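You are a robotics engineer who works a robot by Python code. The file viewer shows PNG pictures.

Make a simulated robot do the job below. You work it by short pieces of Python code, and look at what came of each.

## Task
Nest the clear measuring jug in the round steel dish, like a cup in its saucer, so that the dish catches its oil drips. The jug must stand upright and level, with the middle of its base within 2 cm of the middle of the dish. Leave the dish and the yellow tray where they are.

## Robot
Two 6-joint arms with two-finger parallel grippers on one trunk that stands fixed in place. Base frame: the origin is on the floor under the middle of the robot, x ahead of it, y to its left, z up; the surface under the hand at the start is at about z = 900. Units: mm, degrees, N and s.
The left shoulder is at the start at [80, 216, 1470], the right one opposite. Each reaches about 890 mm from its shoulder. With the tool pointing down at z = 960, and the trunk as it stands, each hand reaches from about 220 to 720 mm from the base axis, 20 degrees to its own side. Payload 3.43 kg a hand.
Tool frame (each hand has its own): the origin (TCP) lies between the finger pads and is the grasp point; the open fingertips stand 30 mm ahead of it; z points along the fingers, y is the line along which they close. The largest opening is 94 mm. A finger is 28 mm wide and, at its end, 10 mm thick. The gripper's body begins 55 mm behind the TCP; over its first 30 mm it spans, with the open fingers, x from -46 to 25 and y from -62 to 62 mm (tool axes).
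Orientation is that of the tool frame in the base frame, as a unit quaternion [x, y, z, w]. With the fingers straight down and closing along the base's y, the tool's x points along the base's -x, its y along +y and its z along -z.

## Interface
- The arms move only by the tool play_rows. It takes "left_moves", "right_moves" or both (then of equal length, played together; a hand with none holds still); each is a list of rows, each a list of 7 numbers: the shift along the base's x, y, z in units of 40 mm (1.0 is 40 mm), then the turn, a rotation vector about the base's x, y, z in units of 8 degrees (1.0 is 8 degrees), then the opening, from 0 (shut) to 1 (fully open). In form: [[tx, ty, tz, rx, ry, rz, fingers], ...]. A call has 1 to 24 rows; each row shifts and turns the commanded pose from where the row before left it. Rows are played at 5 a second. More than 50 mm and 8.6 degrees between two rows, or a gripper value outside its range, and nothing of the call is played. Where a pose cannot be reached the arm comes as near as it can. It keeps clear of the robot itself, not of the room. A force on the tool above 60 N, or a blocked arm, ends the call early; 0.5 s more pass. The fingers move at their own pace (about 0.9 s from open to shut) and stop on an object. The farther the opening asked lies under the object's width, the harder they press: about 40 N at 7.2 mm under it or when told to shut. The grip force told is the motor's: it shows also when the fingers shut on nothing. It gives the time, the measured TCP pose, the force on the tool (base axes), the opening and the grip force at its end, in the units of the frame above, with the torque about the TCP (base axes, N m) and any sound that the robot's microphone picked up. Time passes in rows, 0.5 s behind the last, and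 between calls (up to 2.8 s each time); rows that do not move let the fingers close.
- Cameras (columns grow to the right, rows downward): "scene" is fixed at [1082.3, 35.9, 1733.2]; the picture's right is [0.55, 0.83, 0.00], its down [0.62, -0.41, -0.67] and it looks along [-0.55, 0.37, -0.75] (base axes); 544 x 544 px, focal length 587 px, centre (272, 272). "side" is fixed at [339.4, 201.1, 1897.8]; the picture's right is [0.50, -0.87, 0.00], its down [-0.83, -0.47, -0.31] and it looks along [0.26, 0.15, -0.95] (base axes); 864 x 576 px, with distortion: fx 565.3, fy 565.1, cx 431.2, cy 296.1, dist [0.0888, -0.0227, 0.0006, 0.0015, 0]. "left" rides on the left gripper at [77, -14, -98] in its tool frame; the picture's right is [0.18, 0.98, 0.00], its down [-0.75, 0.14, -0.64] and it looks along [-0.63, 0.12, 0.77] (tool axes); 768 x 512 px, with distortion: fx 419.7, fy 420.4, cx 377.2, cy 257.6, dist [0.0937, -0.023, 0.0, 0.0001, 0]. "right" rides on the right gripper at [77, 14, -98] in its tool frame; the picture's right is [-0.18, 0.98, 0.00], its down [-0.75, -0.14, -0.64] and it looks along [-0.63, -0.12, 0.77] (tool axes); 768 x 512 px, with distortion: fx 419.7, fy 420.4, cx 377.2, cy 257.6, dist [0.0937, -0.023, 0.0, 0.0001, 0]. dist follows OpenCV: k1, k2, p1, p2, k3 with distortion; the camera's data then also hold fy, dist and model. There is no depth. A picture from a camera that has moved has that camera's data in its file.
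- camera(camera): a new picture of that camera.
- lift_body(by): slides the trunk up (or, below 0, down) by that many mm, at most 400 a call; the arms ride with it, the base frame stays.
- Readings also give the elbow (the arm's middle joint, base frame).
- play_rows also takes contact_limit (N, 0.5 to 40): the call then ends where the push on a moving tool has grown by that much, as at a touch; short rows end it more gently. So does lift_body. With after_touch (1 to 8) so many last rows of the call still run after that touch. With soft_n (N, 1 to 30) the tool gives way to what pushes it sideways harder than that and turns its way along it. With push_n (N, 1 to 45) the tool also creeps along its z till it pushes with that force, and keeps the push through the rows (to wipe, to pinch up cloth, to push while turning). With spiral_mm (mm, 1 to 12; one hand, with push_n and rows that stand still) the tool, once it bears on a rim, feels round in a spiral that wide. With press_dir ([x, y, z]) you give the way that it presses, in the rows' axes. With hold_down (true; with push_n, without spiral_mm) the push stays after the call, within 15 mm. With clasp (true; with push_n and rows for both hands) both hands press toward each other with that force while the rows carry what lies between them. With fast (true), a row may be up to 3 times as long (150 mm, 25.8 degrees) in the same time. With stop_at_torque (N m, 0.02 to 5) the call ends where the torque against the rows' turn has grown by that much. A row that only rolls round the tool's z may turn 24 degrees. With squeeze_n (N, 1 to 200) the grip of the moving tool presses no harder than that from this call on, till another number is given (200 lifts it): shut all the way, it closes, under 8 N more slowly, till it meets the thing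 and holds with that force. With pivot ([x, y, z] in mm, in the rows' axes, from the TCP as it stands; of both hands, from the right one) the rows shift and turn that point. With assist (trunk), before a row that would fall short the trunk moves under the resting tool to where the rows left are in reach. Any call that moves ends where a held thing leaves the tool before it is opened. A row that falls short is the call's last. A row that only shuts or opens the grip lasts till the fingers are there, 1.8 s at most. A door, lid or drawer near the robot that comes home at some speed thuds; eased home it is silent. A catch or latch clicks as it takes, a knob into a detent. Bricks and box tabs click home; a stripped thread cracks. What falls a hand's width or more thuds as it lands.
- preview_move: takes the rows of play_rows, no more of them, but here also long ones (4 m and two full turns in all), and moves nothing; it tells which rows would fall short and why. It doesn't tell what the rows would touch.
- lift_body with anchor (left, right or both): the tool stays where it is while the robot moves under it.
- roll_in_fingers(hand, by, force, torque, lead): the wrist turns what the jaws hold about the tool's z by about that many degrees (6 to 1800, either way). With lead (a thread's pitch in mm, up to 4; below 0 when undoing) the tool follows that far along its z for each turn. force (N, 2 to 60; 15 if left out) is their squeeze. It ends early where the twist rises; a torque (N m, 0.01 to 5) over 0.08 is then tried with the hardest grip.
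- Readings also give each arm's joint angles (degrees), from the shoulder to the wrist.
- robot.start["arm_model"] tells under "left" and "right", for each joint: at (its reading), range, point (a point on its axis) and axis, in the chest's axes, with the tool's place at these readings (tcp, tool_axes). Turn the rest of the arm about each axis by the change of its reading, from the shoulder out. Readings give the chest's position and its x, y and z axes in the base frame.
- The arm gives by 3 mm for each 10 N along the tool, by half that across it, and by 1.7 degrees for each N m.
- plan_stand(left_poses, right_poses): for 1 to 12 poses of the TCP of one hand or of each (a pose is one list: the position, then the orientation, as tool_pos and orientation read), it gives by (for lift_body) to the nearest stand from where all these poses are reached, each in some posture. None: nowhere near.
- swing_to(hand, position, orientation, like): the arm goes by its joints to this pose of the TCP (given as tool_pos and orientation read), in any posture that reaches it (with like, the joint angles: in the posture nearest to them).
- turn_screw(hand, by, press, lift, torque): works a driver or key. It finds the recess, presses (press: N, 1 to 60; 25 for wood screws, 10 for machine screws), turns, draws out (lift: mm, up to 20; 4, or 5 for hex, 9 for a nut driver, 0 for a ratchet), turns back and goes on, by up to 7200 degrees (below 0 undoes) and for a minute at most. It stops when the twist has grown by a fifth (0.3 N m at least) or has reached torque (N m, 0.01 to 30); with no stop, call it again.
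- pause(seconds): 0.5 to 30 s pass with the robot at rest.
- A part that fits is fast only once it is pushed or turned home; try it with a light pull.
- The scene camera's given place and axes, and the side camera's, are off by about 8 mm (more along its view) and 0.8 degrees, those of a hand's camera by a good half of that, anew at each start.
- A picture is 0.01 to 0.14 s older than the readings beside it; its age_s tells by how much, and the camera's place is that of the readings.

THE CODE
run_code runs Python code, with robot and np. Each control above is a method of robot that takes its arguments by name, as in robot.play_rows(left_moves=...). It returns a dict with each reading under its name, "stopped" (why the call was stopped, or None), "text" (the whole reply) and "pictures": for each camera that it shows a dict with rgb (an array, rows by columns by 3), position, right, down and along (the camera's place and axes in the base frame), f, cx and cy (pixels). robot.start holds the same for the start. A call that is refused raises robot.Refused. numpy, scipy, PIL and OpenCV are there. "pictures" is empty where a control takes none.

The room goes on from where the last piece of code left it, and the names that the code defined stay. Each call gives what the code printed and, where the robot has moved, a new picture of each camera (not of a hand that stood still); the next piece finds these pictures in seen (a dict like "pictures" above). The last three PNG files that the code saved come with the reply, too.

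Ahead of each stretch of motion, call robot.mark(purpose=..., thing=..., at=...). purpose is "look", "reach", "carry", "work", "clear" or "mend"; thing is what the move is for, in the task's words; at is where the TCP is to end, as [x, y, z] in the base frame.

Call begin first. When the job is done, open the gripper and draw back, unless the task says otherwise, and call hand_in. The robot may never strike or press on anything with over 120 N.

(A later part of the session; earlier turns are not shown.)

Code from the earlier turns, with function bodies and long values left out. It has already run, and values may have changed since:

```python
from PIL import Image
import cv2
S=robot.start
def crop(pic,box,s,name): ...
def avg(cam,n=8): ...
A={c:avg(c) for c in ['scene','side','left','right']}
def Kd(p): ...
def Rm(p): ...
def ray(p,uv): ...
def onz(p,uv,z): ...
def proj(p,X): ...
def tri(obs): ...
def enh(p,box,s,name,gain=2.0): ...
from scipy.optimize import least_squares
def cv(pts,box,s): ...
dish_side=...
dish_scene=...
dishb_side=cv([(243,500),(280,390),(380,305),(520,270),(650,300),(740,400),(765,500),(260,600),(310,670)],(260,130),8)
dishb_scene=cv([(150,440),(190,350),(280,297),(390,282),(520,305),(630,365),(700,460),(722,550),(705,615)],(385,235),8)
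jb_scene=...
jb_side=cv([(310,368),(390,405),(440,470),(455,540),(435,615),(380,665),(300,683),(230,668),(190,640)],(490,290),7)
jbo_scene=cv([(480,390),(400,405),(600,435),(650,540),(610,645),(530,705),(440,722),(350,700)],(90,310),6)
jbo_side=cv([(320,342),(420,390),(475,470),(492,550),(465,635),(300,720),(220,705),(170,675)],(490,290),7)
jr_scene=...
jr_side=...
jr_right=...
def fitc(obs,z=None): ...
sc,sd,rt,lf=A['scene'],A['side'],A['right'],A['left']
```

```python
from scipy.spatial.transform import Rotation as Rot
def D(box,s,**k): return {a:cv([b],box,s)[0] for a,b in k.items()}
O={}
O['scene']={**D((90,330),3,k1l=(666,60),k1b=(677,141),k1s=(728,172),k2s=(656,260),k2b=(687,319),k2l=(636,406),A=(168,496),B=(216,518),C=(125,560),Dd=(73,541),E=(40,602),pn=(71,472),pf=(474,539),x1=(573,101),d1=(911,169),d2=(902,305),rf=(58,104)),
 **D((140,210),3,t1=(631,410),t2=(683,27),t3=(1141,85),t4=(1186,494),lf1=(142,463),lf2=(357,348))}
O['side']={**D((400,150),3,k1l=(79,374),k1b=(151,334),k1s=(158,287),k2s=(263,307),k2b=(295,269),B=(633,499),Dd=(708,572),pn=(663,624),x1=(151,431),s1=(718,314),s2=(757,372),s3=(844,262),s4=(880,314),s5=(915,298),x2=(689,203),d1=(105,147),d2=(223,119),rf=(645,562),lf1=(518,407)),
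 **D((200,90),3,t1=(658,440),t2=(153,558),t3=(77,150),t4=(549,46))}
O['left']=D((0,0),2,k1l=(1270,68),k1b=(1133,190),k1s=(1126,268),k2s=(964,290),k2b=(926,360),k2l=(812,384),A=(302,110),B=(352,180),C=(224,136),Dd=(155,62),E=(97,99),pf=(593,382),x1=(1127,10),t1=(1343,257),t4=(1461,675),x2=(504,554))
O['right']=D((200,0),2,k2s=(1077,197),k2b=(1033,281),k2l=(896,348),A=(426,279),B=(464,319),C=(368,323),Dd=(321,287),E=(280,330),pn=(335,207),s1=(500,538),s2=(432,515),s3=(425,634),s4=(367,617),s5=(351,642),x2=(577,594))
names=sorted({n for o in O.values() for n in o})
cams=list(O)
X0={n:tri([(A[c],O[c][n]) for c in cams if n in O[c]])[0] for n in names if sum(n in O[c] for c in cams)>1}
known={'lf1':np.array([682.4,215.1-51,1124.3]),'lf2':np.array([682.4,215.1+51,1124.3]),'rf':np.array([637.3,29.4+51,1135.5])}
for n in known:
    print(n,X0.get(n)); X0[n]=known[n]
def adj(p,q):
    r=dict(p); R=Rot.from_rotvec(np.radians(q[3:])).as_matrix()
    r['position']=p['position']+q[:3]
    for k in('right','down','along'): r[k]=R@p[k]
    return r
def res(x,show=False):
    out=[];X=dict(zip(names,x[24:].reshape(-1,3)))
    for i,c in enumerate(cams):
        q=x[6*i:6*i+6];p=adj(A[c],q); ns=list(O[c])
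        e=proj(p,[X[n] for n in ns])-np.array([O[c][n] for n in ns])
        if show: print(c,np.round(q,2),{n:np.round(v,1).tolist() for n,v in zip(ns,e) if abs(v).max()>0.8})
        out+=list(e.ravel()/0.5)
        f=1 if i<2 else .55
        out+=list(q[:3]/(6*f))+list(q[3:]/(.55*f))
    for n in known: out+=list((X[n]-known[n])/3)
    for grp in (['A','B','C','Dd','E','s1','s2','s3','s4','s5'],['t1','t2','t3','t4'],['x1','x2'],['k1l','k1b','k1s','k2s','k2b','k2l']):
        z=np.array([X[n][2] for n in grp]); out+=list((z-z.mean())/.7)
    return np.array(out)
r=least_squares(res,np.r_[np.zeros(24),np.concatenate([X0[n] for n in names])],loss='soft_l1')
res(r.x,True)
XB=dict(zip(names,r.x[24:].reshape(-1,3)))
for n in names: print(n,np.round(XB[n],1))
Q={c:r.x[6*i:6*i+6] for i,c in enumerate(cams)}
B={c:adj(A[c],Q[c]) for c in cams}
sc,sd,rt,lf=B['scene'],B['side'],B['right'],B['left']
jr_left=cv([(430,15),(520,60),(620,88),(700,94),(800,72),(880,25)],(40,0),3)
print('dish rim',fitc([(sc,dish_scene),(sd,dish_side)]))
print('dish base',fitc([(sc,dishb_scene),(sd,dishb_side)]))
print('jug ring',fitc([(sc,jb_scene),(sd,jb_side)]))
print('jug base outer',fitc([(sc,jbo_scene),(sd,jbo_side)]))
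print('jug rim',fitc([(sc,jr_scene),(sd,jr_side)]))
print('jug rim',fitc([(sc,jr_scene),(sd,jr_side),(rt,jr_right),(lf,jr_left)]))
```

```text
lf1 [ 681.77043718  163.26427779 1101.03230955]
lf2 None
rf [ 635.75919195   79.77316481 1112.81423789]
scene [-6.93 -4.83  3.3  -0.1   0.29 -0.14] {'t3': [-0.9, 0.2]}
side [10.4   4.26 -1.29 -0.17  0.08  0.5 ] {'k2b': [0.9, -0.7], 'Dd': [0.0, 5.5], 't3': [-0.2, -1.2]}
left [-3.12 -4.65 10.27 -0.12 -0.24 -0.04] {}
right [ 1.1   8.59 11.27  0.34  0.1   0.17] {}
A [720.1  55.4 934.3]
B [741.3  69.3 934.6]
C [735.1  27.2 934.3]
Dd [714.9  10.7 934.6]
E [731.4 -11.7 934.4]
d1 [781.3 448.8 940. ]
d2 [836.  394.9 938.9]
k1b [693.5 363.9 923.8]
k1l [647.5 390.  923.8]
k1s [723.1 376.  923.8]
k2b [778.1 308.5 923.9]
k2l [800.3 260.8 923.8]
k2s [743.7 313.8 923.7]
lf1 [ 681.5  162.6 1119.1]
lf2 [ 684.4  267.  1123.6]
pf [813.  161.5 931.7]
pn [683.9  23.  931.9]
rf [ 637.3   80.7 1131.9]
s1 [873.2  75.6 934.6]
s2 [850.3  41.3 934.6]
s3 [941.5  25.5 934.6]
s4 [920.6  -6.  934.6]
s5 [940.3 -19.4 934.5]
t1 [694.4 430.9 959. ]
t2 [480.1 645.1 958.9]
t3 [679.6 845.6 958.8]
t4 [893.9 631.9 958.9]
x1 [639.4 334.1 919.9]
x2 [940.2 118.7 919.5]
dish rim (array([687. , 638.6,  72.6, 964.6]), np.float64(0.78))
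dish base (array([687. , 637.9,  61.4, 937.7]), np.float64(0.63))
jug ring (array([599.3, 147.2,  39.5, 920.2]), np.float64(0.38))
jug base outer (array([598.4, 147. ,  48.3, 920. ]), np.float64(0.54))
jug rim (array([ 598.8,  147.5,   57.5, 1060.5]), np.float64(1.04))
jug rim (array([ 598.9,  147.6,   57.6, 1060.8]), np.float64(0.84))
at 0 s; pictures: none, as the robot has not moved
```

```python
def ony(p,uv,y):
    v=ray(p,uv); o=np.array(p['position'],float); return o+v*(y-o[1])/v[1]
T=np.array([682.4,215.1,1154.3])
for uv in [(473,287),(481,425)]: print(np.round(ony(A['left'],cv([uv],(0,0),2)[0],215.1-47)-T,1))
for uv in [(1035,383),(982,500)]: print(np.round(ony(A['left'],cv([uv],(0,0),2)[0],215.1+47)-T,1))
O['side'].pop('Dd')
O['side']['lf1b']=O['side'].pop('lf1'); O['side']['rfb']=O['side'].pop('rf')
w=11
known={'lf1':np.array([682.4+w,215.1-51,1124.3]),'lf2':np.array([682.4+w,215.1+51,1124.3]),'rf':np.array([637.3+w,29.4+51,1135.5]),'lf1b':np.array([682.4-w,215.1-51,1124.3]),'rfb':np.array([637.3-w,29.4+51,1135.5])}
X0.update(known); names=sorted({n for o in O.values() for n in o})
r=least_squares(res,np.r_[np.zeros(24),np.concatenate([X0[n] for n in names])],loss='soft_l1')
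res(r.x,True)
XB=dict(zip(names,r.x[24:].reshape(-1,3)))
for n in ['x1','x2','A','t1','t2','t3','t4']: print(n,np.round(XB[n],1))
for n in known: print(n,np.round(XB[n]-known[n],1))
Q={c:r.x[6*i:6*i+6] for i,c in enumerate(cams)}
B={c:adj(A[c],Q[c]) for c in cams}
sc,sd,rt,lf=B['scene'],B['side'],B['right'],B['left']
print('dish rim',fitc([(sc,dish_scene),(sd,dish_side)]))
print('dish base',fitc([(sc,dishb_scene),(sd,dishb_side)]))
print('jug ring',fitc([(sc,jb_scene),(sd,jb_side)]))
print('jug base outer',fitc([(sc,jbo_scene),(sd,jbo_side)]))
print('jug rim',fitc([(sc,jr_scene),(sd,jr_side),(rt,jr_right),(lf,jr_left)]))
c3=lambda p,b,s:cv([p],b,s)[0]
print('handle root',tri([(sd,c3((640,345),(490,290),7)),(rt,c3((312,192),(410,0),3))]))
print('handle knee',tri([(sd,c3((790,310),(490,290),7)),(rt,c3((150,350),(410,0),3)),(sc,c3((260,635),(90,310),6))]))
print('handle tip',tri([(sd,c3((685,410),(490,290),7)),(rt,c3((92,200),(410,0),3)),(sc,c3((325,810),(90,310),6))]))
```

```text
[ -8.8 -47.  -32.1]
[ 19.8 -47.  -34.1]
[-12.2  47.  -25.4]
[ 12.8  47.  -24.6]
scene [ 2.27 -3.03  2.39 -0.27  0.38 -0.15] {}
side [ 0.72 -0.06 -2.02  0.21 -0.1   0.53] {'t3': [0.0, -0.8]}
left [-4.64 -1.96 -0.61 -0.1  -0.18 -0.11] {}
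right [-1.04  8.39  0.82  0.37  0.21  0.11] {}
x1 [638.4 339.6 902.1]
x2 [944.6 119.6 901.7]
A [720.3  55.3 916.8]
t1 [694.7 438.3 941.8]
t2 [476.2 656.8 941.5]
t3 [680.  862.1 941.3]
t4 [898.6 643.3 941.6]
lf1 [ 0.1 -2.1 -0.4]
lf2 [ 0.3  0.3 -0.1]
rf [ 0.3  0.6 -0.2]
lf1b [ 0.1 -0.9  0.1]
rfb [1.7 1.3 0.4]
dish rim (array([687.5, 650.2,  74.1, 947.3]), np.float64(0.79))
dish base (array([687.5, 649.5,  62.8, 919.9]), np.float64(0.6))
jug ring (array([597.2, 148.9,  40.3, 902.8]), np.float64(0.36))
jug base outer (array([596.3, 148.7,  49.3, 902.5]), np.float64(0.54))
jug rim (array([ 596.7,  149.4,   59. , 1045.9]), np.float64(0.69))
handle root (array([ 636.44609731,  108.95855352, 1036.74445715]), [array([-0.1,  0.2]), array([0.1, 0.8])])
handle knee (array([ 662.94586913,   83.16786227, 1026.8892701 ]), [array([-0.5,  0.7]), array([1.8, 2.1]), array([-0.7,  0.5])])
handle tip (array([660.97136508,  82.59016391, 937.3574405 ]), [array([-0.6,  0.3]), array([1.3, 1.3]), array([-1. ,  0.5])])
at 0 s; pictures: none, as the robot has not moved
```

```python
R0=Rot.from_quat([0,1,0,0])
def ori(yaw,tilt): return Rot.from_euler('z',yaw,degrees=True)*Rot.from_euler('y',-tilt,degrees=True)*R0
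def rows_from(poses,start):
    out=[];p,R=start
    for q,Rq,g in poses:
        out.append([*((np.array(q)-p)/40),*(np.degrees((Rq*R.inv()).as_rotvec())/8),float(g)]);p,R=np.array(q),Rq
    return [[float(v) for v in r] for r in out]
def pose(s,h): return np.array(s[h+'_tool_pos'],float),Rot.from_quat(s[h+'_orientation'])
def ease(n,a=0.25):
    t=(np.arange(n)+.5)/n; v=np.minimum(1,np.minimum(t,1-t)/a+.15); return np.cumsum(v)/v.sum()
JC=np.array([596.7,149.2]); DC=np.array([687.5,650.0]); TILT=10
u=lambda a:np.array([np.cos(np.radians(a)),np.sin(np.radians(a))])
G=np.r_[JC-89*u(135),1018]; RG=ori(135,TILT); print(G,RG.as_matrix().round(2))
PRE=G-80*RG.apply([0,0,1])
L0=pose(S,'left');R0p=pose(S,'right')
n=21;e=ease(n,.2)
Lp=[(L0[0]+(PRE-L0[0])*np.array([s,s**1.3,s]),ori(135*s,TILT*s),1-.42*s) for s in e]
er=np.r_[ease(11,.3),np.ones(n-11)]
RT=np.array([680,-170,1160.])
Rp=[(R0p[0]+(RT-R0p[0])*s,R0p[1],1) for s in er]
lrows=rows_from(Lp,L0);rrows=rows_from(Rp,R0p)
print(np.abs(np.array(lrows)).max(0))
print(robot.preview_move(left_moves=lrows,right_moves=rrows)['text'])
YP=36
for yp in (36,50):
  PL=np.r_[DC-89*u(yp),1025]
  print(robot.plan_stand(left_poses=[[*G,*RG.as_quat()],[*PRE,*RG.as_quat()],[*PL,*ori(yp,TILT).as_quat()],[*(PL+[0,0,75]),*ori(yp,TILT).as_quat()]])['text'])
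```

```text
[ 659.63250353   86.26749647 1018.        ] [[ 0.7  -0.71 -0.12]
 [-0.7  -0.71  0.12]
 [-0.17  0.   -0.98]]
[0.01796893 0.23744387 0.07984023 0.06945724 0.0659429  0.93699689
 0.99372554]
right hand would fall short: row 2, 3, 5, 7 (row 2: joint 5 at its end (1 is at the shoulder); short by 8.0 mm and 0.0 degrees; no clear posture reaches the last pose from here; it does with the tool turned by [-15.0, 0.0, 0.0] degrees about the base axes; with assist the robot looks for a place from which the rows are in reach)
by: None
by: None
at 0 s; pictures: scene, side
```

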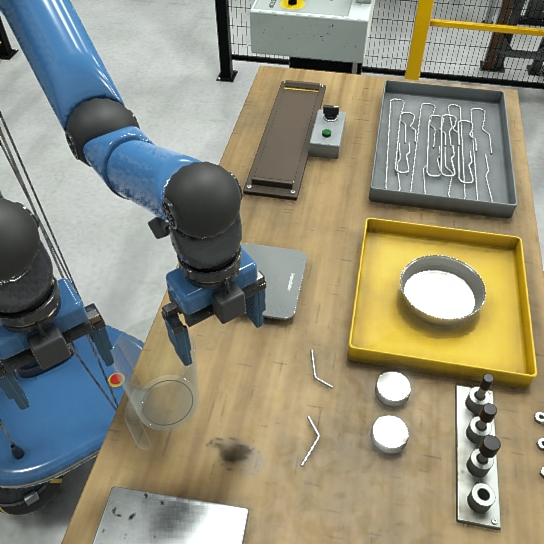

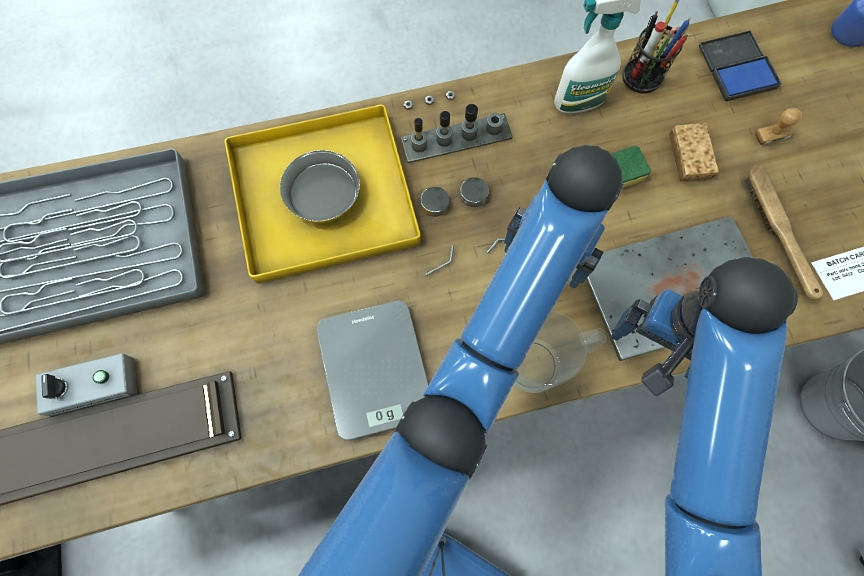

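```python
AM=S['arm_model']
def fk(h,q,chest=np.array([0,.2,1470.1])):
    m=AM[h];R=Rot.identity();t=np.zeros(3);pts=[]
    for i in range(7):
        ax=np.array(m['axis'][i]);p=np.array(m['point'][i]);pts.append(R.apply(p)+t+chest)
        if np.linalg.norm(ax)<.5: continue
        Ri=Rot.from_rotvec(ax/np.linalg.norm(ax)*np.radians(q[i]-m['at'][i]))
        t=t+R.apply(p-Ri.apply(p));R=R*Ri
    return R.apply(m['tcp'])+t+chest,R*Rot.from_matrix(np.array(m['tool_axes']).T),pts
def ik(h,p,R,q0=None,dz=0):
    q0=np.array(AM[h]['at'] if q0 is None else q0,float)
    def f(q):
        a,b,_=fk(h,q,np.array([0,.2,1470.1+dz]));return np.r_[a-p,np.degrees((b*R.inv()).as_rotvec())*5,q[2]]
    r=least_squares(f,q0);return r.x.round(1),round(np.linalg.norm(r.fun),1)
for nm,p,R in [('G',G,RG),('PRE',PRE,RG),('PL',np.r_[DC-89*u(36),1025],ori(36,TILT)),('PLup',np.r_[DC-89*u(36),1100],ori(36,TILT))]:
    print(nm,p.round(),ik('left',p,R),robot.plan_stand(left_poses=[[*p,*R.as_quat()]])['text'])
print(robot.preview_move(left_moves=lrows)['text'])
```

```text
G [ 660.   86. 1018.] (array([-14.3,  52.7,   0. ,  33.1,  -5.1, -94.4, 149.3]), np.float64(0.0)) by: None
PRE [ 669.   76. 1097.] (array([ -15. ,   54.7,   -0. ,   43.4,   -5.2, -106.6,  148.9]), np.float64(0.0)) by: None
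PL [ 615.  598. 1025.] (array([ 35.4,  51.4,   0. ,  37. ,  -0.1, -78.3,   0.6]), np.float64(0.0)) by: -200.0
PLup [ 615.  598. 1100.] (array([ 35.4,  50.9,  -0. ,  51.4,  -0.1, -92.3,   0.5]), np.float64(0.0)) by: -100.0
left hand would fall short: row 14, 15, 16, 17, 18, 19, 20 (row 14: the arm would meet the other arm; short by 7.0 mm and 5.0 degrees; no clear posture reaches the last pose from here; with assist the robot looks for a place from which the rows are in reach)
at 0 s; pictures: scene, side
```

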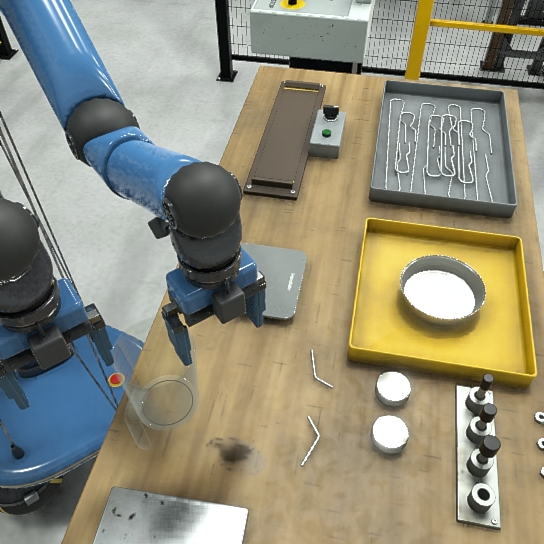

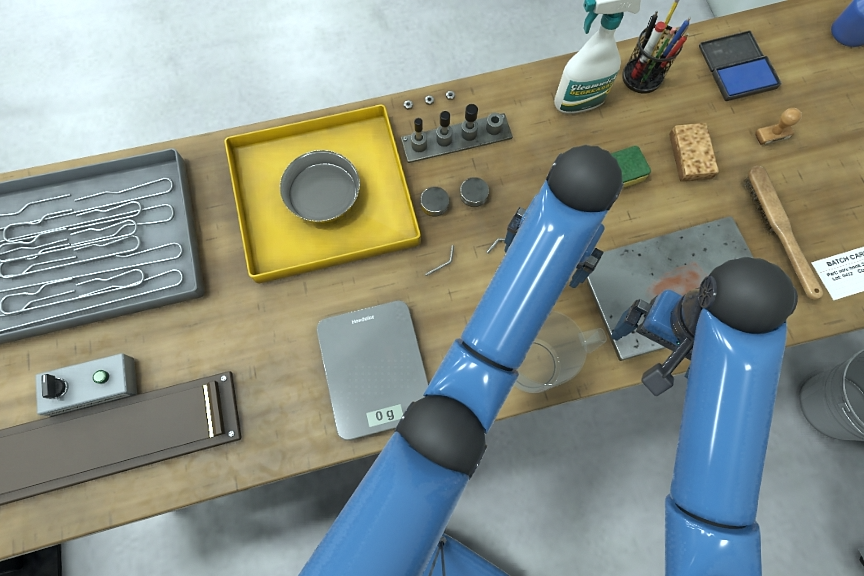

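```python
SH=np.array([79.5,-215.7]); r0=np.linalg.norm(R0p[0][:2]-SH); a0=np.degrees(np.arctan2(*(R0p[0][:2]-SH)[::-1]))
Rp=[(np.r_[SH+(r0+8*min(1,3*s))*u(a0-19*s),R0p[0][2]-8*min(1,3*s)],R0p[1],1) for s in er]
rrows=rows_from(Rp,R0p); print(Rp[-1][0],np.abs(np.array(rrows)).max(0))
print(robot.preview_move(left_moves=lrows,right_moves=rrows)['text'])
PL=np.r_[DC-89*u(36),1018]
seq=[Lp[6],Lp[12],Lp[-1],(G,RG,.5),(G+[0,0,80],RG,0),(np.r_[600,340,1100],ori(85,TILT),0),(PL+[0,0,80],ori(36,TILT),0),(PL,ori(36,TILT),0)]
print(robot.preview_move(left_moves=rows_from(seq,L0),right_moves=rows_from([Rp[6]]+[Rp[-1]]*7,R0p))['text'])
```

```text
[ 694.67987538 -164.89689486 1157.5       ] [0.2548469  0.58444471 0.06954689 0.         0.         0.
 1.        ]
every row is in reach
left hand would fall short: row 6 (row 6: joint 5 at its end (1 is at the shoulder); short by 185.0 mm and 35.0 degrees; another posture of the arm reaches the last pose; with assist the robot looks for a place from which the rows are in reach)
at 0 s; pictures: scene, side
```

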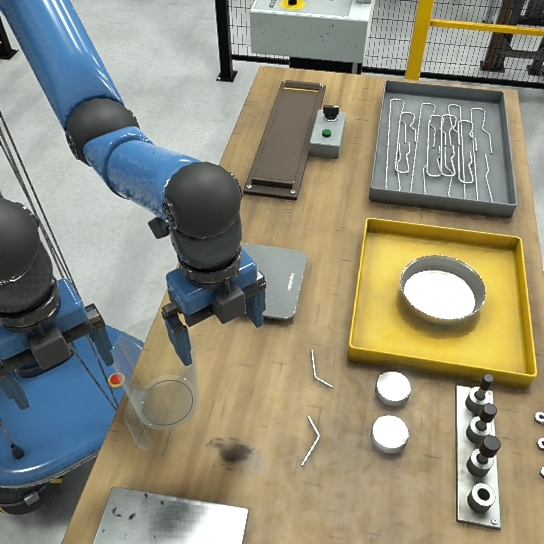

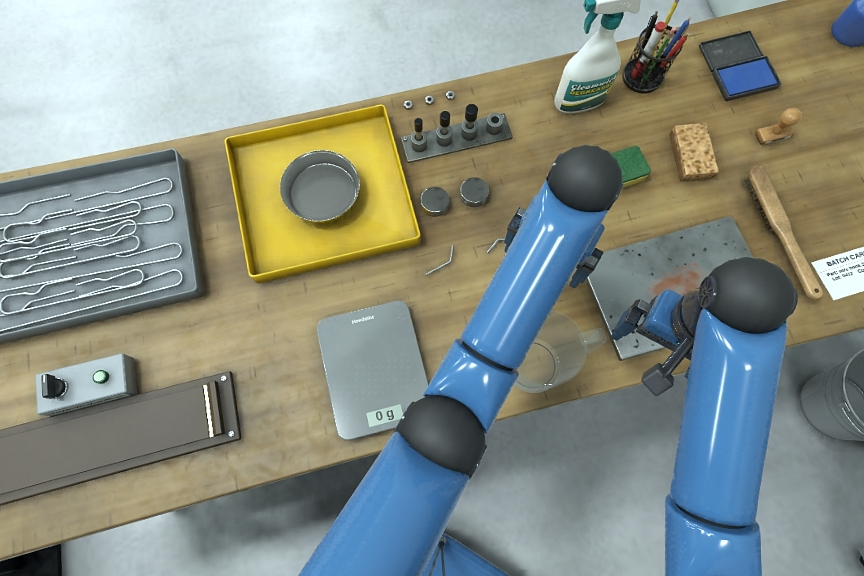

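```python
seq=[Lp[6],Lp[12],Lp[-1],(G,RG,.5),(G+[0,0,80],RG,0),(np.r_[690,250,1100],ori(105,TILT),0),(np.r_[680,430,1100],ori(72,TILT),0),(PL+[0,0,80],ori(36,TILT),0),(PL,ori(36,TILT),0)]
print(robot.preview_move(left_moves=rows_from(seq,L0),right_moves=rows_from([Rp[6]]+[Rp[-1]]*8,R0p))['text'])
for p,R,g in seq: print(ik('left',p,R))
```

```text
every row is in reach
(array([  -3.6,   46.1,   -0. ,   67.9,   -2.3, -111.9,   44. ]), np.float64(0.0))
(array([  -9.6,   46.9,   -0. ,   62.6,   -6.8, -110.1,   93.6]), np.float64(0.0))
(array([ -15. ,   54.7,   -0. ,   43.4,   -5.2, -106.6,  148.9]), np.float64(0.0))
(array([-14.3,  52.7,   0. ,  33.1,  -5.1, -94.4, 149.3]), np.float64(0.0))
(array([ -14.3,   51.3,    0. ,   50.1,   -5.4, -110. ,  147.9]), np.float64(0.0))
(array([  -0. ,   50.1,   -0. ,   52.8,  -10. , -105.4,  102.5]), np.float64(0.0))
(array([ 17. ,  49.4,  -0. ,  54.3,  -8.3, -97.9,  53.4]), np.float64(0.0))
(array([ 35.4,  50.8,  -0. ,  51.2,  -0.1, -92. ,   0.5]), np.float64(0.0))
(array([ 35.4,  51.8,  -0. ,  34.8,  -0.1, -76.6,   0.6]), np.float64(0.0))
at 0 s; pictures: scene, side
```

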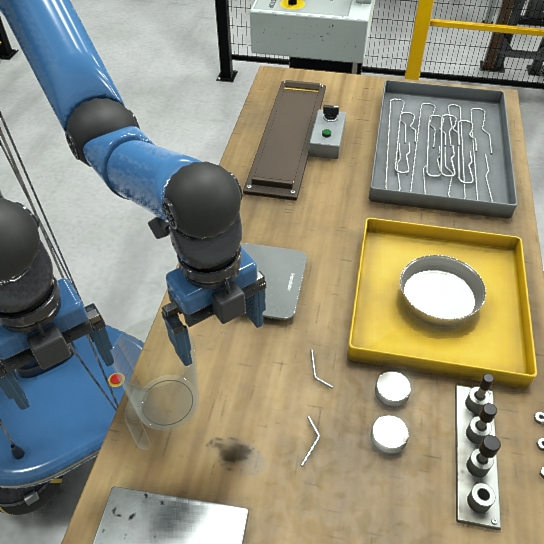

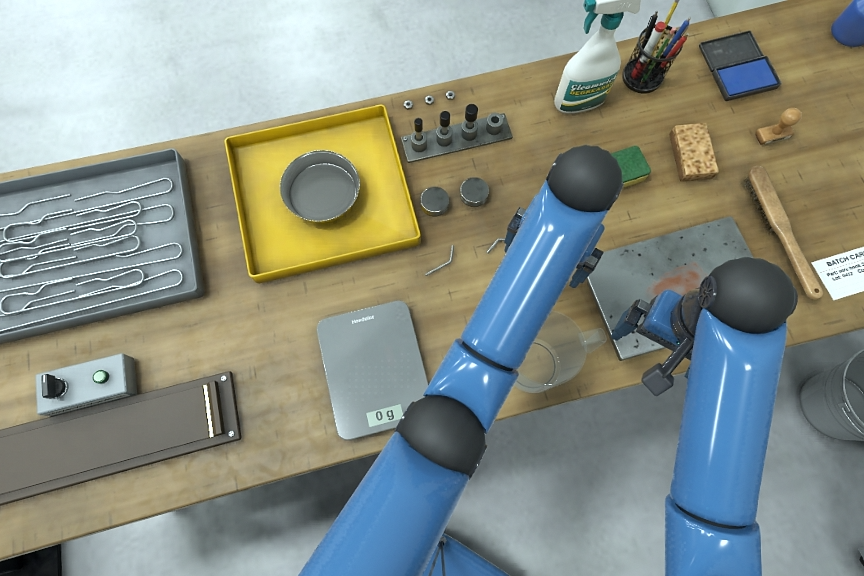

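```python
robot.mark(purpose="reach",thing="clear measuring jug (its handle)",at=[float(v) for v in PRE])
s1=robot.play_rows(left_moves=lrows,right_moves=rrows)
print(s1['text'])
```

```text
t: 5.3
left_tool_pos: [669.8, 77.9, 1096.4]
left_orientation: [0.921, -0.379, -0.081, -0.031]
left_ft_force: [1.3, 0.8, 0.0]
left_ft_torque: [0.01, 0.02, -0.01]
left_opening: 54.1
left_grip_force: 0.0
left_joint angles: [-14.8, 54.3, 0.0, 44.1, -5.0, -107.1, 149.0]
left_elbow: [382.7, 133.8, 1287.8]
right_tool_pos: [692.8, -164.6, 1160.3]
right_orientation: [0.001, 1.0, 0.0, 0.0]
right_ft_force: [0.5, 0.6, -0.1]
right_ft_torque: [0.01, 0.0, 0.01]
right_opening: 93.9
right_grip_force: 0.0
right_joint angles: [-4.7, 51.8, 0.0, 61.1, 0.0, -112.9, 4.7]
right_elbow: [390.4, -190.7, 1272.9]
left joints allow a turn about the tool's z of: [320.0, -20.0]
right joints allow a turn about the tool's z of: [160.0, -170.0]
trunk travel left (down, up): [-801.0, 39.0]
chest position: [0.0, 0.0, 1470.1]
chest axes: [[1.0, 0.0, -0.0004], [0.0, 1.0, 0.0], [0.0004, 0.0, 1.0]]
at 5 s; pictures: scene, right, left, side
```

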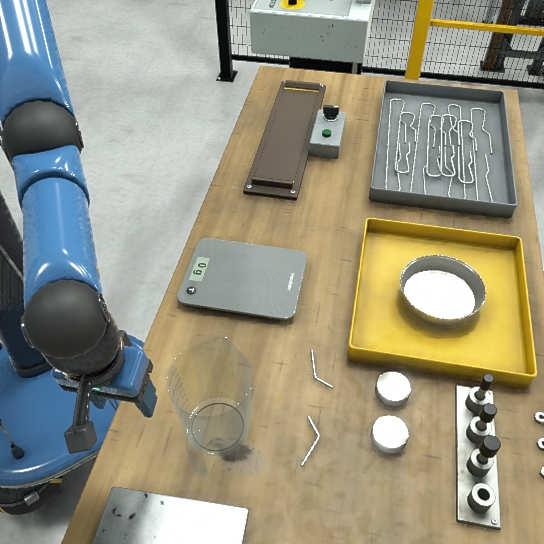

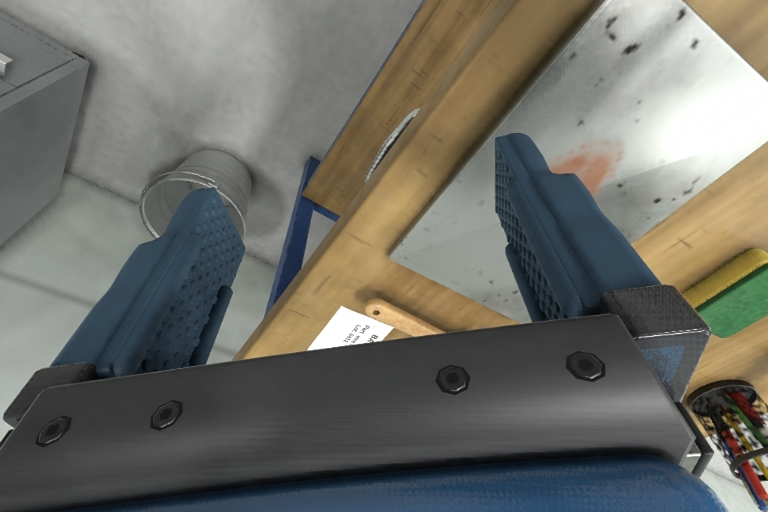

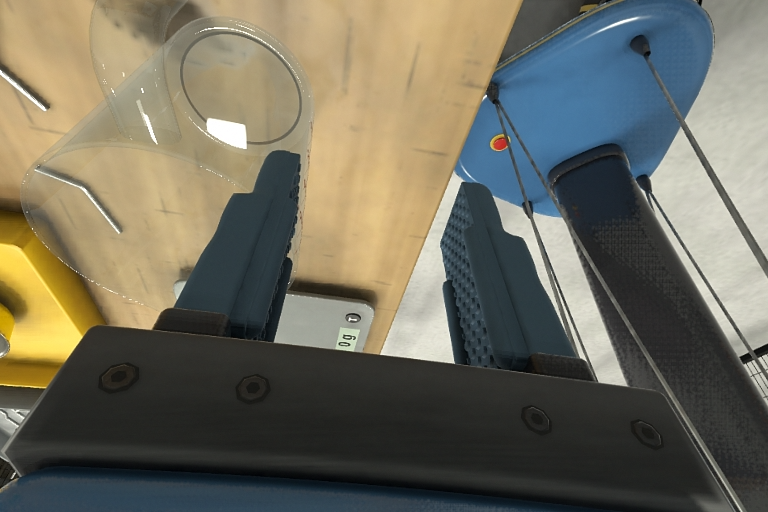

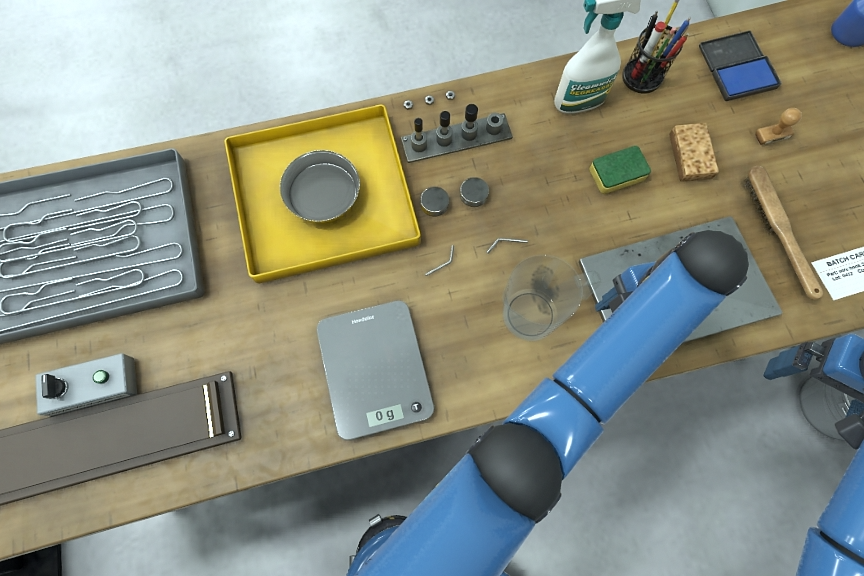

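```python
A1={c:avg(c) for c in ['scene','side','left']}
for c in A1: print(c,np.abs(A1[c]['rgbf']-seen[c]['rgb']).mean(),A1[c]['position'])
enh(A1['scene'],(145,325,285,485),6,'a.png',2.5)
enh(A1['side'],(480,240,630,360),7,'b.png',2.5)
enh(A1['left'],(0,0,400,340),3,'c.png',1.8)
```

```text
scene 0.6482660102184256 [1082.3   35.9 1733.2]
side 0.6609385716735254 [ 339.4  201.1 1897.8]
left 0.695601675245497 [ 745.7   23.7 1179. ]
at 5 s; pictures: a.png, b.png, c.png
```

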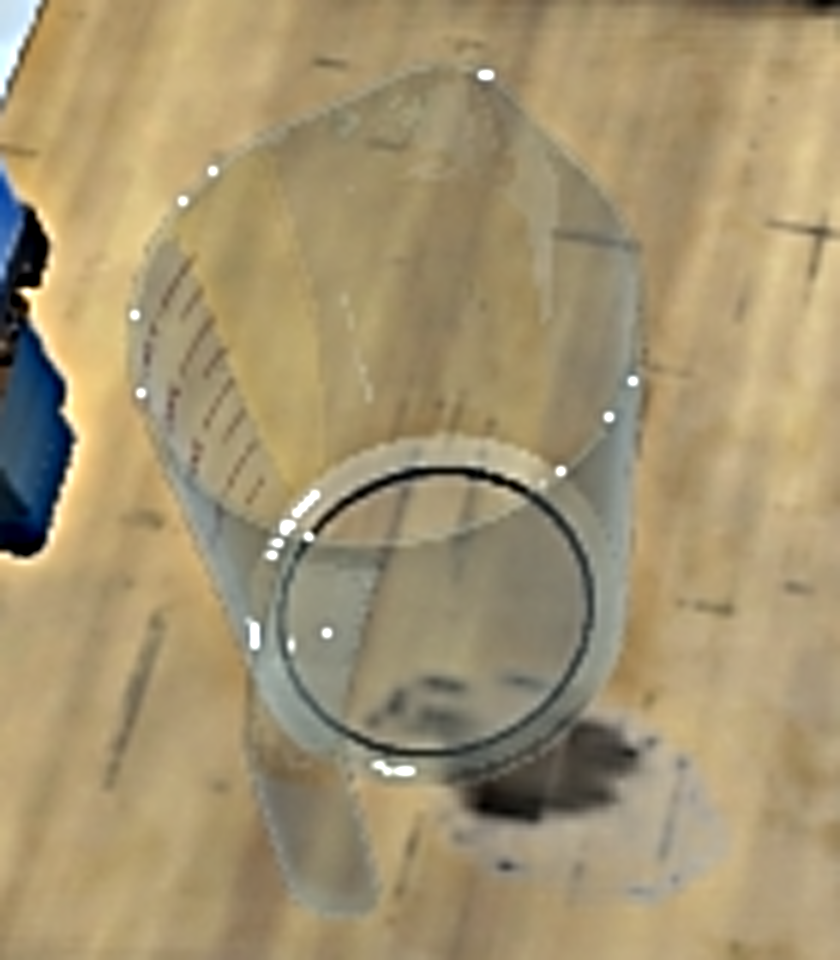

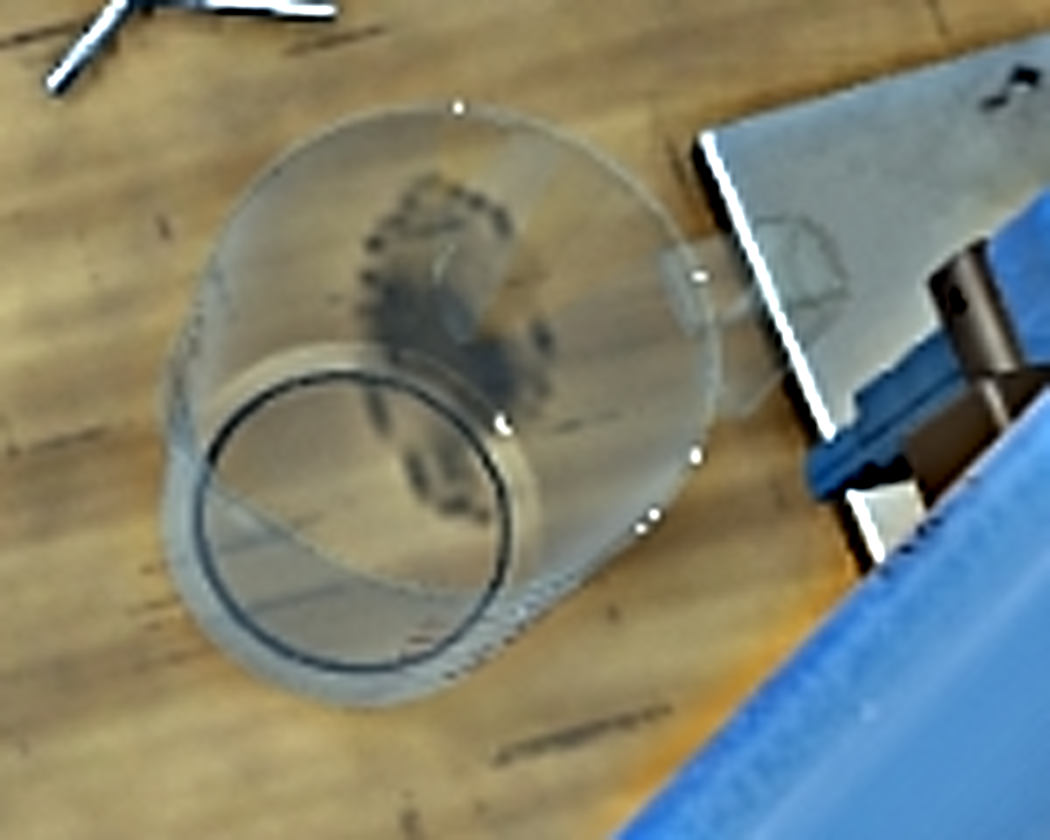

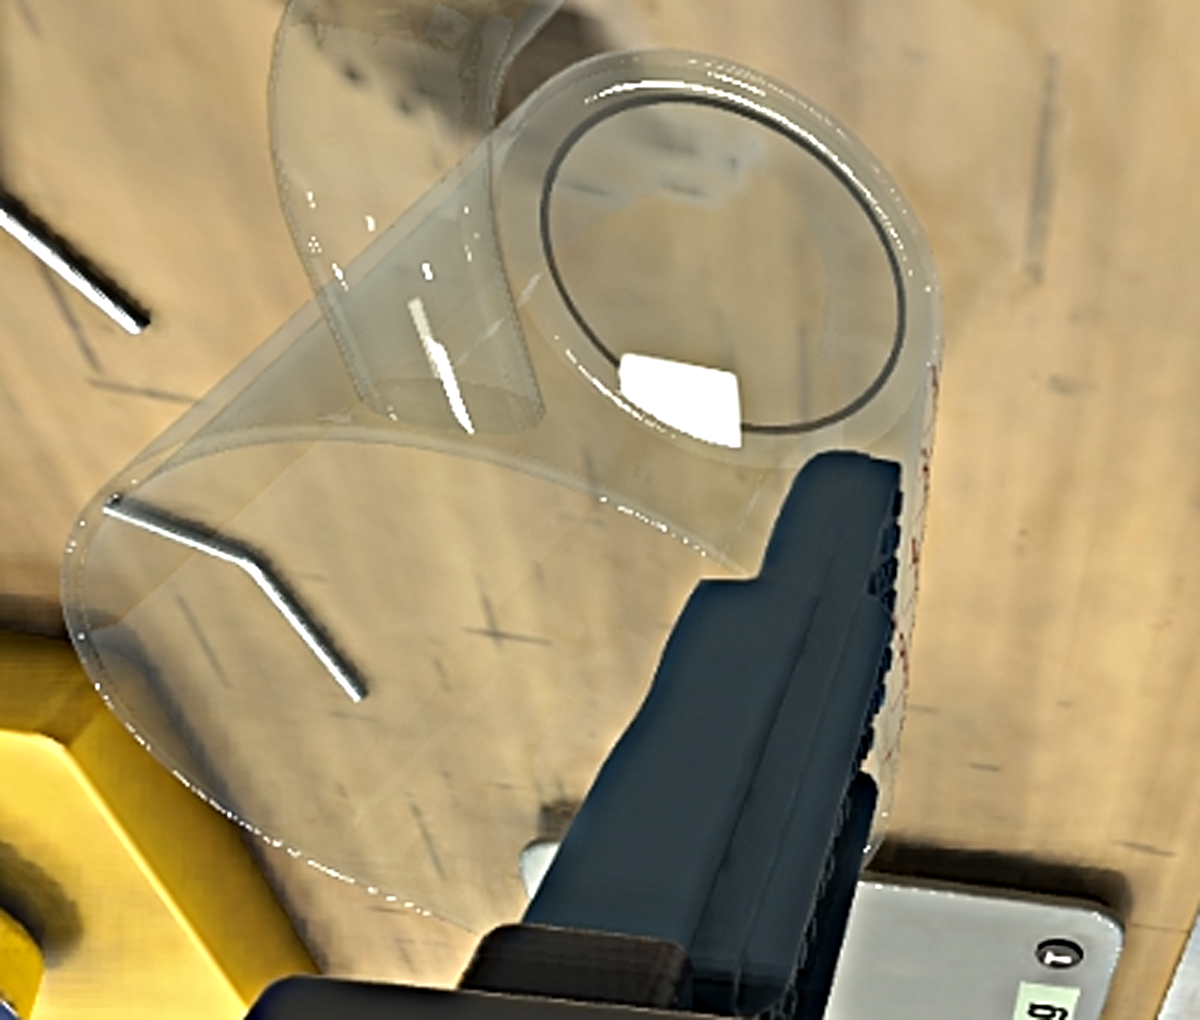

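```python
def handadj(p,h='left'):
    # carry the start-frame correction along with the hand
    Rr=Rm(p).T@Rm(A[h]); q=Q[h]
    return adj(p,np.r_[Rr@q[:3],Rr@q[3:]])
sc1=adj(A1['scene'],Q['scene']); sd1=adj(A1['side'],Q['side']); lf1=handadj(A1['left'])
bs,bd,bl=((145,325),6),((480,240),7),((0,0),3)
ring_sc=cv([(282,620),(308,537),(370,483),(445,470),(530,492),(580,550),(591,610),(560,690),(490,742),(420,753),(345,733),(297,680)],*bs)
ring_sd=cv([(198,515),(220,435),(280,385),(345,373),(430,395),(490,460),(508,535),(485,605),(430,655),(360,668),(280,645),(220,585)],*bd)
ring_lf=cv([(545,215),(570,140),(630,103),(690,99),(770,123),(850,180),(895,260),(901,330),(865,402),(790,431),(605,350),(560,285)],*bl)
rim_sd=cv([(215,255),(280,165),(370,113),(458,105),(560,130),(650,200),(700,277),(718,360),(697,456),(654,515),(470,597),(370,580)],*bd)
rim_sc=cv([(135,315),(141,393),(200,490),(290,540),(380,545),(480,520),(560,471),(608,417),(633,381),(183,201),(213,171)],*bs)
rim_lf=cv([(72,548),(80,636),(125,725),(180,778),(250,828),(340,882),(425,912),(200,450),(330,432),(460,450),(603,499),(700,550)],*bl)
print('ring',fitc([(sc1,ring_sc),(sd1,ring_sd),(lf1,ring_lf)]))
for p,o in((sc1,ring_sc),(sd1,ring_sd),(lf1,ring_lf),(A1['left'],ring_lf)): print(fitc([(p,o)],902.5))
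print('rim',fitc([(sc1,rim_sc),(sd1,rim_sd),(lf1,rim_lf)]))
for p,o in((sc1,rim_sc),(sd1,rim_sd),(lf1,rim_lf),(A1['left'],rim_lf)): print(fitc([(p,o)],1045))
print('root',tri([(sd1,cv([(682,290)],*bd)[0]),(lf1,cv([(455,405)],*bl)[0]),(sc1,cv([(335,560)],*bs)[0])]))
print('knee',onz(sd1,cv([(815,255)],*bd)[0],1027),onz(sc1,cv([(298,765)],*bs)[0],1024),onz(lf1,cv([(383,100)],*bl)[0],1034))
print('tip',onz(sc1,cv([(335,895)],*bs)[0],937))
print('cross',onz(lf1,cv([(497,636)],*bl)[0],902),XB['x1'],onz(lf1,cv([(361,696)],*bl)[0],XB['k1l'][2]),XB['k1l'],onz(lf1,cv([(140,327)],*bl)[0],XB['k2s'][2]),XB['k2s'])
```

```text
ring (array([678.9, 193.8,  39.9, 902.4]), np.float64(0.88))
(array([677.7, 194.3,  39.9, 950. ]), np.float64(0.34))
(array([679.2, 194.2,  40.1, 950. ]), np.float64(0.3))
(array([680. , 192.6,  39.5, 950. ]), np.float64(0.24))
(array([675.2, 193.8,  39.5, 950. ]), np.float64(0.25))
rim (array([ 678.5,  193.9,   58.5, 1044.9]), np.float64(0.83))
(array([678.1, 194. ,  58.1, 950. ]), np.float64(0.67))
(array([678.2, 194. ,  58.3, 950. ]), np.float64(0.59))
(array([679.3, 193.6,  58.7, 950. ]), np.float64(0.57))
(array([674.5, 195.7,  58.7, 950. ]), np.float64(0.55))
root (array([ 720.58314869,  155.59514718, 1033.85915475]), [array([-0. ,  0.1]), array([-0. ,  1.9]), array([-0. ,  0.6])])
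knee [ 746.8819618  132.8264396 1027.       ] [ 752.40033816  127.88278736 1024.        ] [ 747.19707366  126.69962875 1034.        ]
tip [744.72960949 131.34823764 937.        ]
cross [640.0411506  339.22946625 902.        ] [638.40660155 339.57173007 902.14664405] [647.94152385 392.95597219 906.07254593] [646.75980986 396.61887989 906.07254593] [745.5715916  315.82966431 905.95121313] [744.75812554 318.77363187 905.95121313]
at 5 s; pictures: none, as the robot has not moved
```

```python
JC=np.array([678.5,194.0]); YG=137; RH=86
RG=ori(YG,0); G=np.r_[JC-RH*u(YG),1020]; PRE2=G+[0,0,130]
L1=pose(s1,'left')
e=ease(7,.35)
from scipy.spatial.transform import Slerp
sl=Slerp([0,1],Rot.concatenate([L1[1],RG]))
Lp2=[(L1[0]+(PRE2-L1[0])*s,sl(min(s,1)),.58) for s in e]
lrows=rows_from(Lp2,L1)
print(G,robot.preview_move(left_moves=lrows)['text'])
for p,R,g in Lp2: print(ik('left',p,R))
print('--')
for p,R in [(G,RG),(G+[0,0,75],RG),(np.r_[DC-RH*u(36),1095],ori(36,0)),(np.r_[DC-RH*u(36),1022],ori(36,0))]: print(ik('left',p,R,dz=-130))
# what lies under the right hand
print([onz(sd1,uv,901).round() for uv in [(650,381),(760,353),(860,329)]])
```

```text
[ 741.39641834  135.34814103 1020.        ] every row is in reach
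(array([ -14.2,   55.3,   -0. ,   42.7,   -4.7, -106.1,  148.6]), np.float64(0.0))
(array([ -13. ,   56.6,    0. ,   41.7,   -4.1, -105.1,  147.8]), np.float64(0.0))
(array([ -11.5,   58.4,   -0. ,   40. ,   -3.2, -103.5,  146.9]), np.float64(0.0))
(array([ -10. ,   60.5,   -0. ,   37.6,   -2.2, -101.5,  145.9]), np.float64(0.0))
(array([ -8.5,  63. ,   0. ,  34.4,  -1.2, -99.2, 145. ]), np.float64(0.0))
(array([ -7.4,  65.3,  -0. ,  31.2,  -0.4, -97. , 144.3]), np.float64(0.0))
(array([ -6.9,  66.5,   0. ,  29.3,   0. , -95.8, 143.9]), np.float64(0.0))
--
(array([ -6.9,  66.5,  -0. ,  29.3,   0. , -95.8, 143.9]), np.float64(0.0))
(array([  -6.9,   69.1,   -0. ,   37.4,    0. , -106.5,  143.9]), np.float64(0.0))
(array([  35.5,   67.2,   -0. ,   41.4,   -0. , -108.6,    0.5]), np.float64(0.0))
(array([ 35.5,  63.9,   0. ,  35. ,  -0. , -98.9,   0.5]), np.float64(0.0))
[array([676., -39., 901.]), array([ 817., -179.,  901.]), array([ 943., -306.,  901.])]
at 5 s; pictures: scene, side
```

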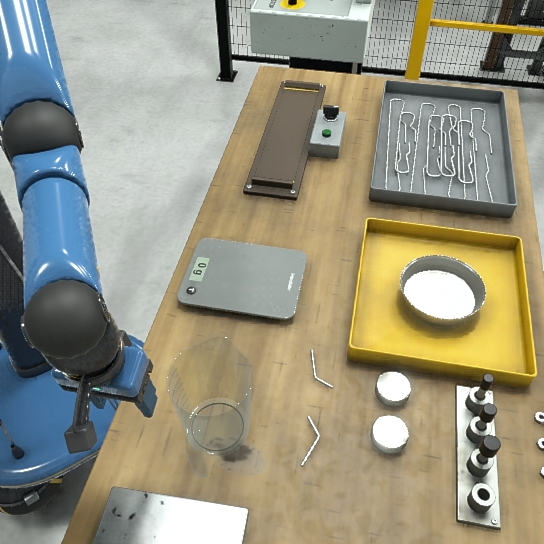

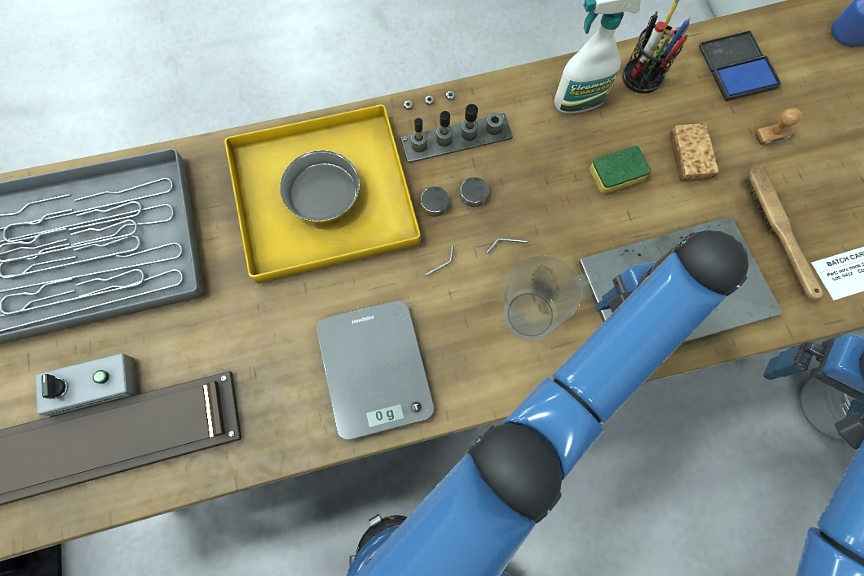

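```python
robot.mark(purpose="reach",thing="clear measuring jug (its handle)",at=[float(v) for v in G])
s2=robot.play_rows(left_moves=lrows)
print(s2['text'])
p=avg('left',4); lf2=handadj(p)
def overlay(p,curves,name,box=None,s=2,gain=1.5):
    box=box or (0,0,p['rgb'].shape[1],p['rgb'].shape[0]); enh(p,box,s,name,gain)
    im=np.array(Image.open(name))
    for c,col in curves:
        for uv in proj(p,c):
            cv2.circle(im,(int((uv[0]-box[0]+.5)*s),int((uv[1]-box[1]+.5)*s)),2,col,-1)
    Image.fromarray(im).save(name)
def circ(c,r,z,n=36): return np.array([np.r_[c+r*u(a),z] for a in np.arange(n)*360/n])
def jugc(c,yaw,dz=0):
    h=[np.r_[c-r*u(yaw)+t*u(yaw+90),z+dz] for t in(-10,10) for r,z in[(58,1035),(68,1035),(78,1035),(88,1032),(94,1020),(94,990),(93,960),(92,935)]]
    return [(circ(c,40,902.5+dz),(255,0,0)),(circ(c,58.5,1045+dz),(255,0,0)),(np.array(h),(0,0,255))]
overlay(lf2,jugc(JC,YG),'a.png',(150,0,600,340),3)
```

```text
t: 7.2
left_tool_pos: [740.2, 134.0, 1150.2]
left_orientation: [0.93, -0.368, -0.001, -0.001]
left_ft_force: [0.1, 0.7, -0.4]
left_ft_torque: [0.01, -0.02, 0.01]
left_opening: 54.1
left_grip_force: 0.0
left_joint angles: [-7.1, 65.7, 0.0, 31.2, -0.2, -97.0, 143.8]
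left_elbow: [420.4, 170.0, 1352.3]
right_tool_pos: [692.8, -164.6, 1160.3]
right_orientation: [0.001, 1.0, 0.0, 0.0]
right_ft_force: [0.7, -0.9, 0.3]
right_ft_torque: [-0.02, 0.01, -0.04]
right_opening: 93.9
right_grip_force: 0.1
right_joint angles: [-4.7, 51.8, 0.0, 61.1, 0.0, -112.9, 4.7]
right_elbow: [390.4, -190.7, 1272.9]
left joints allow a turn about the tool's z of: [310.0, -20.0]
trunk travel left (down, up): [-801.0, 39.0]
chest position: [0.0, 0.0, 1470.1]
chest axes: [[1.0, 0.0, -0.0003], [0.0, 1.0, 0.0], [0.0003, 0.0, 1.0]]
at 7 s; pictures: scene, left, side, a.png
```

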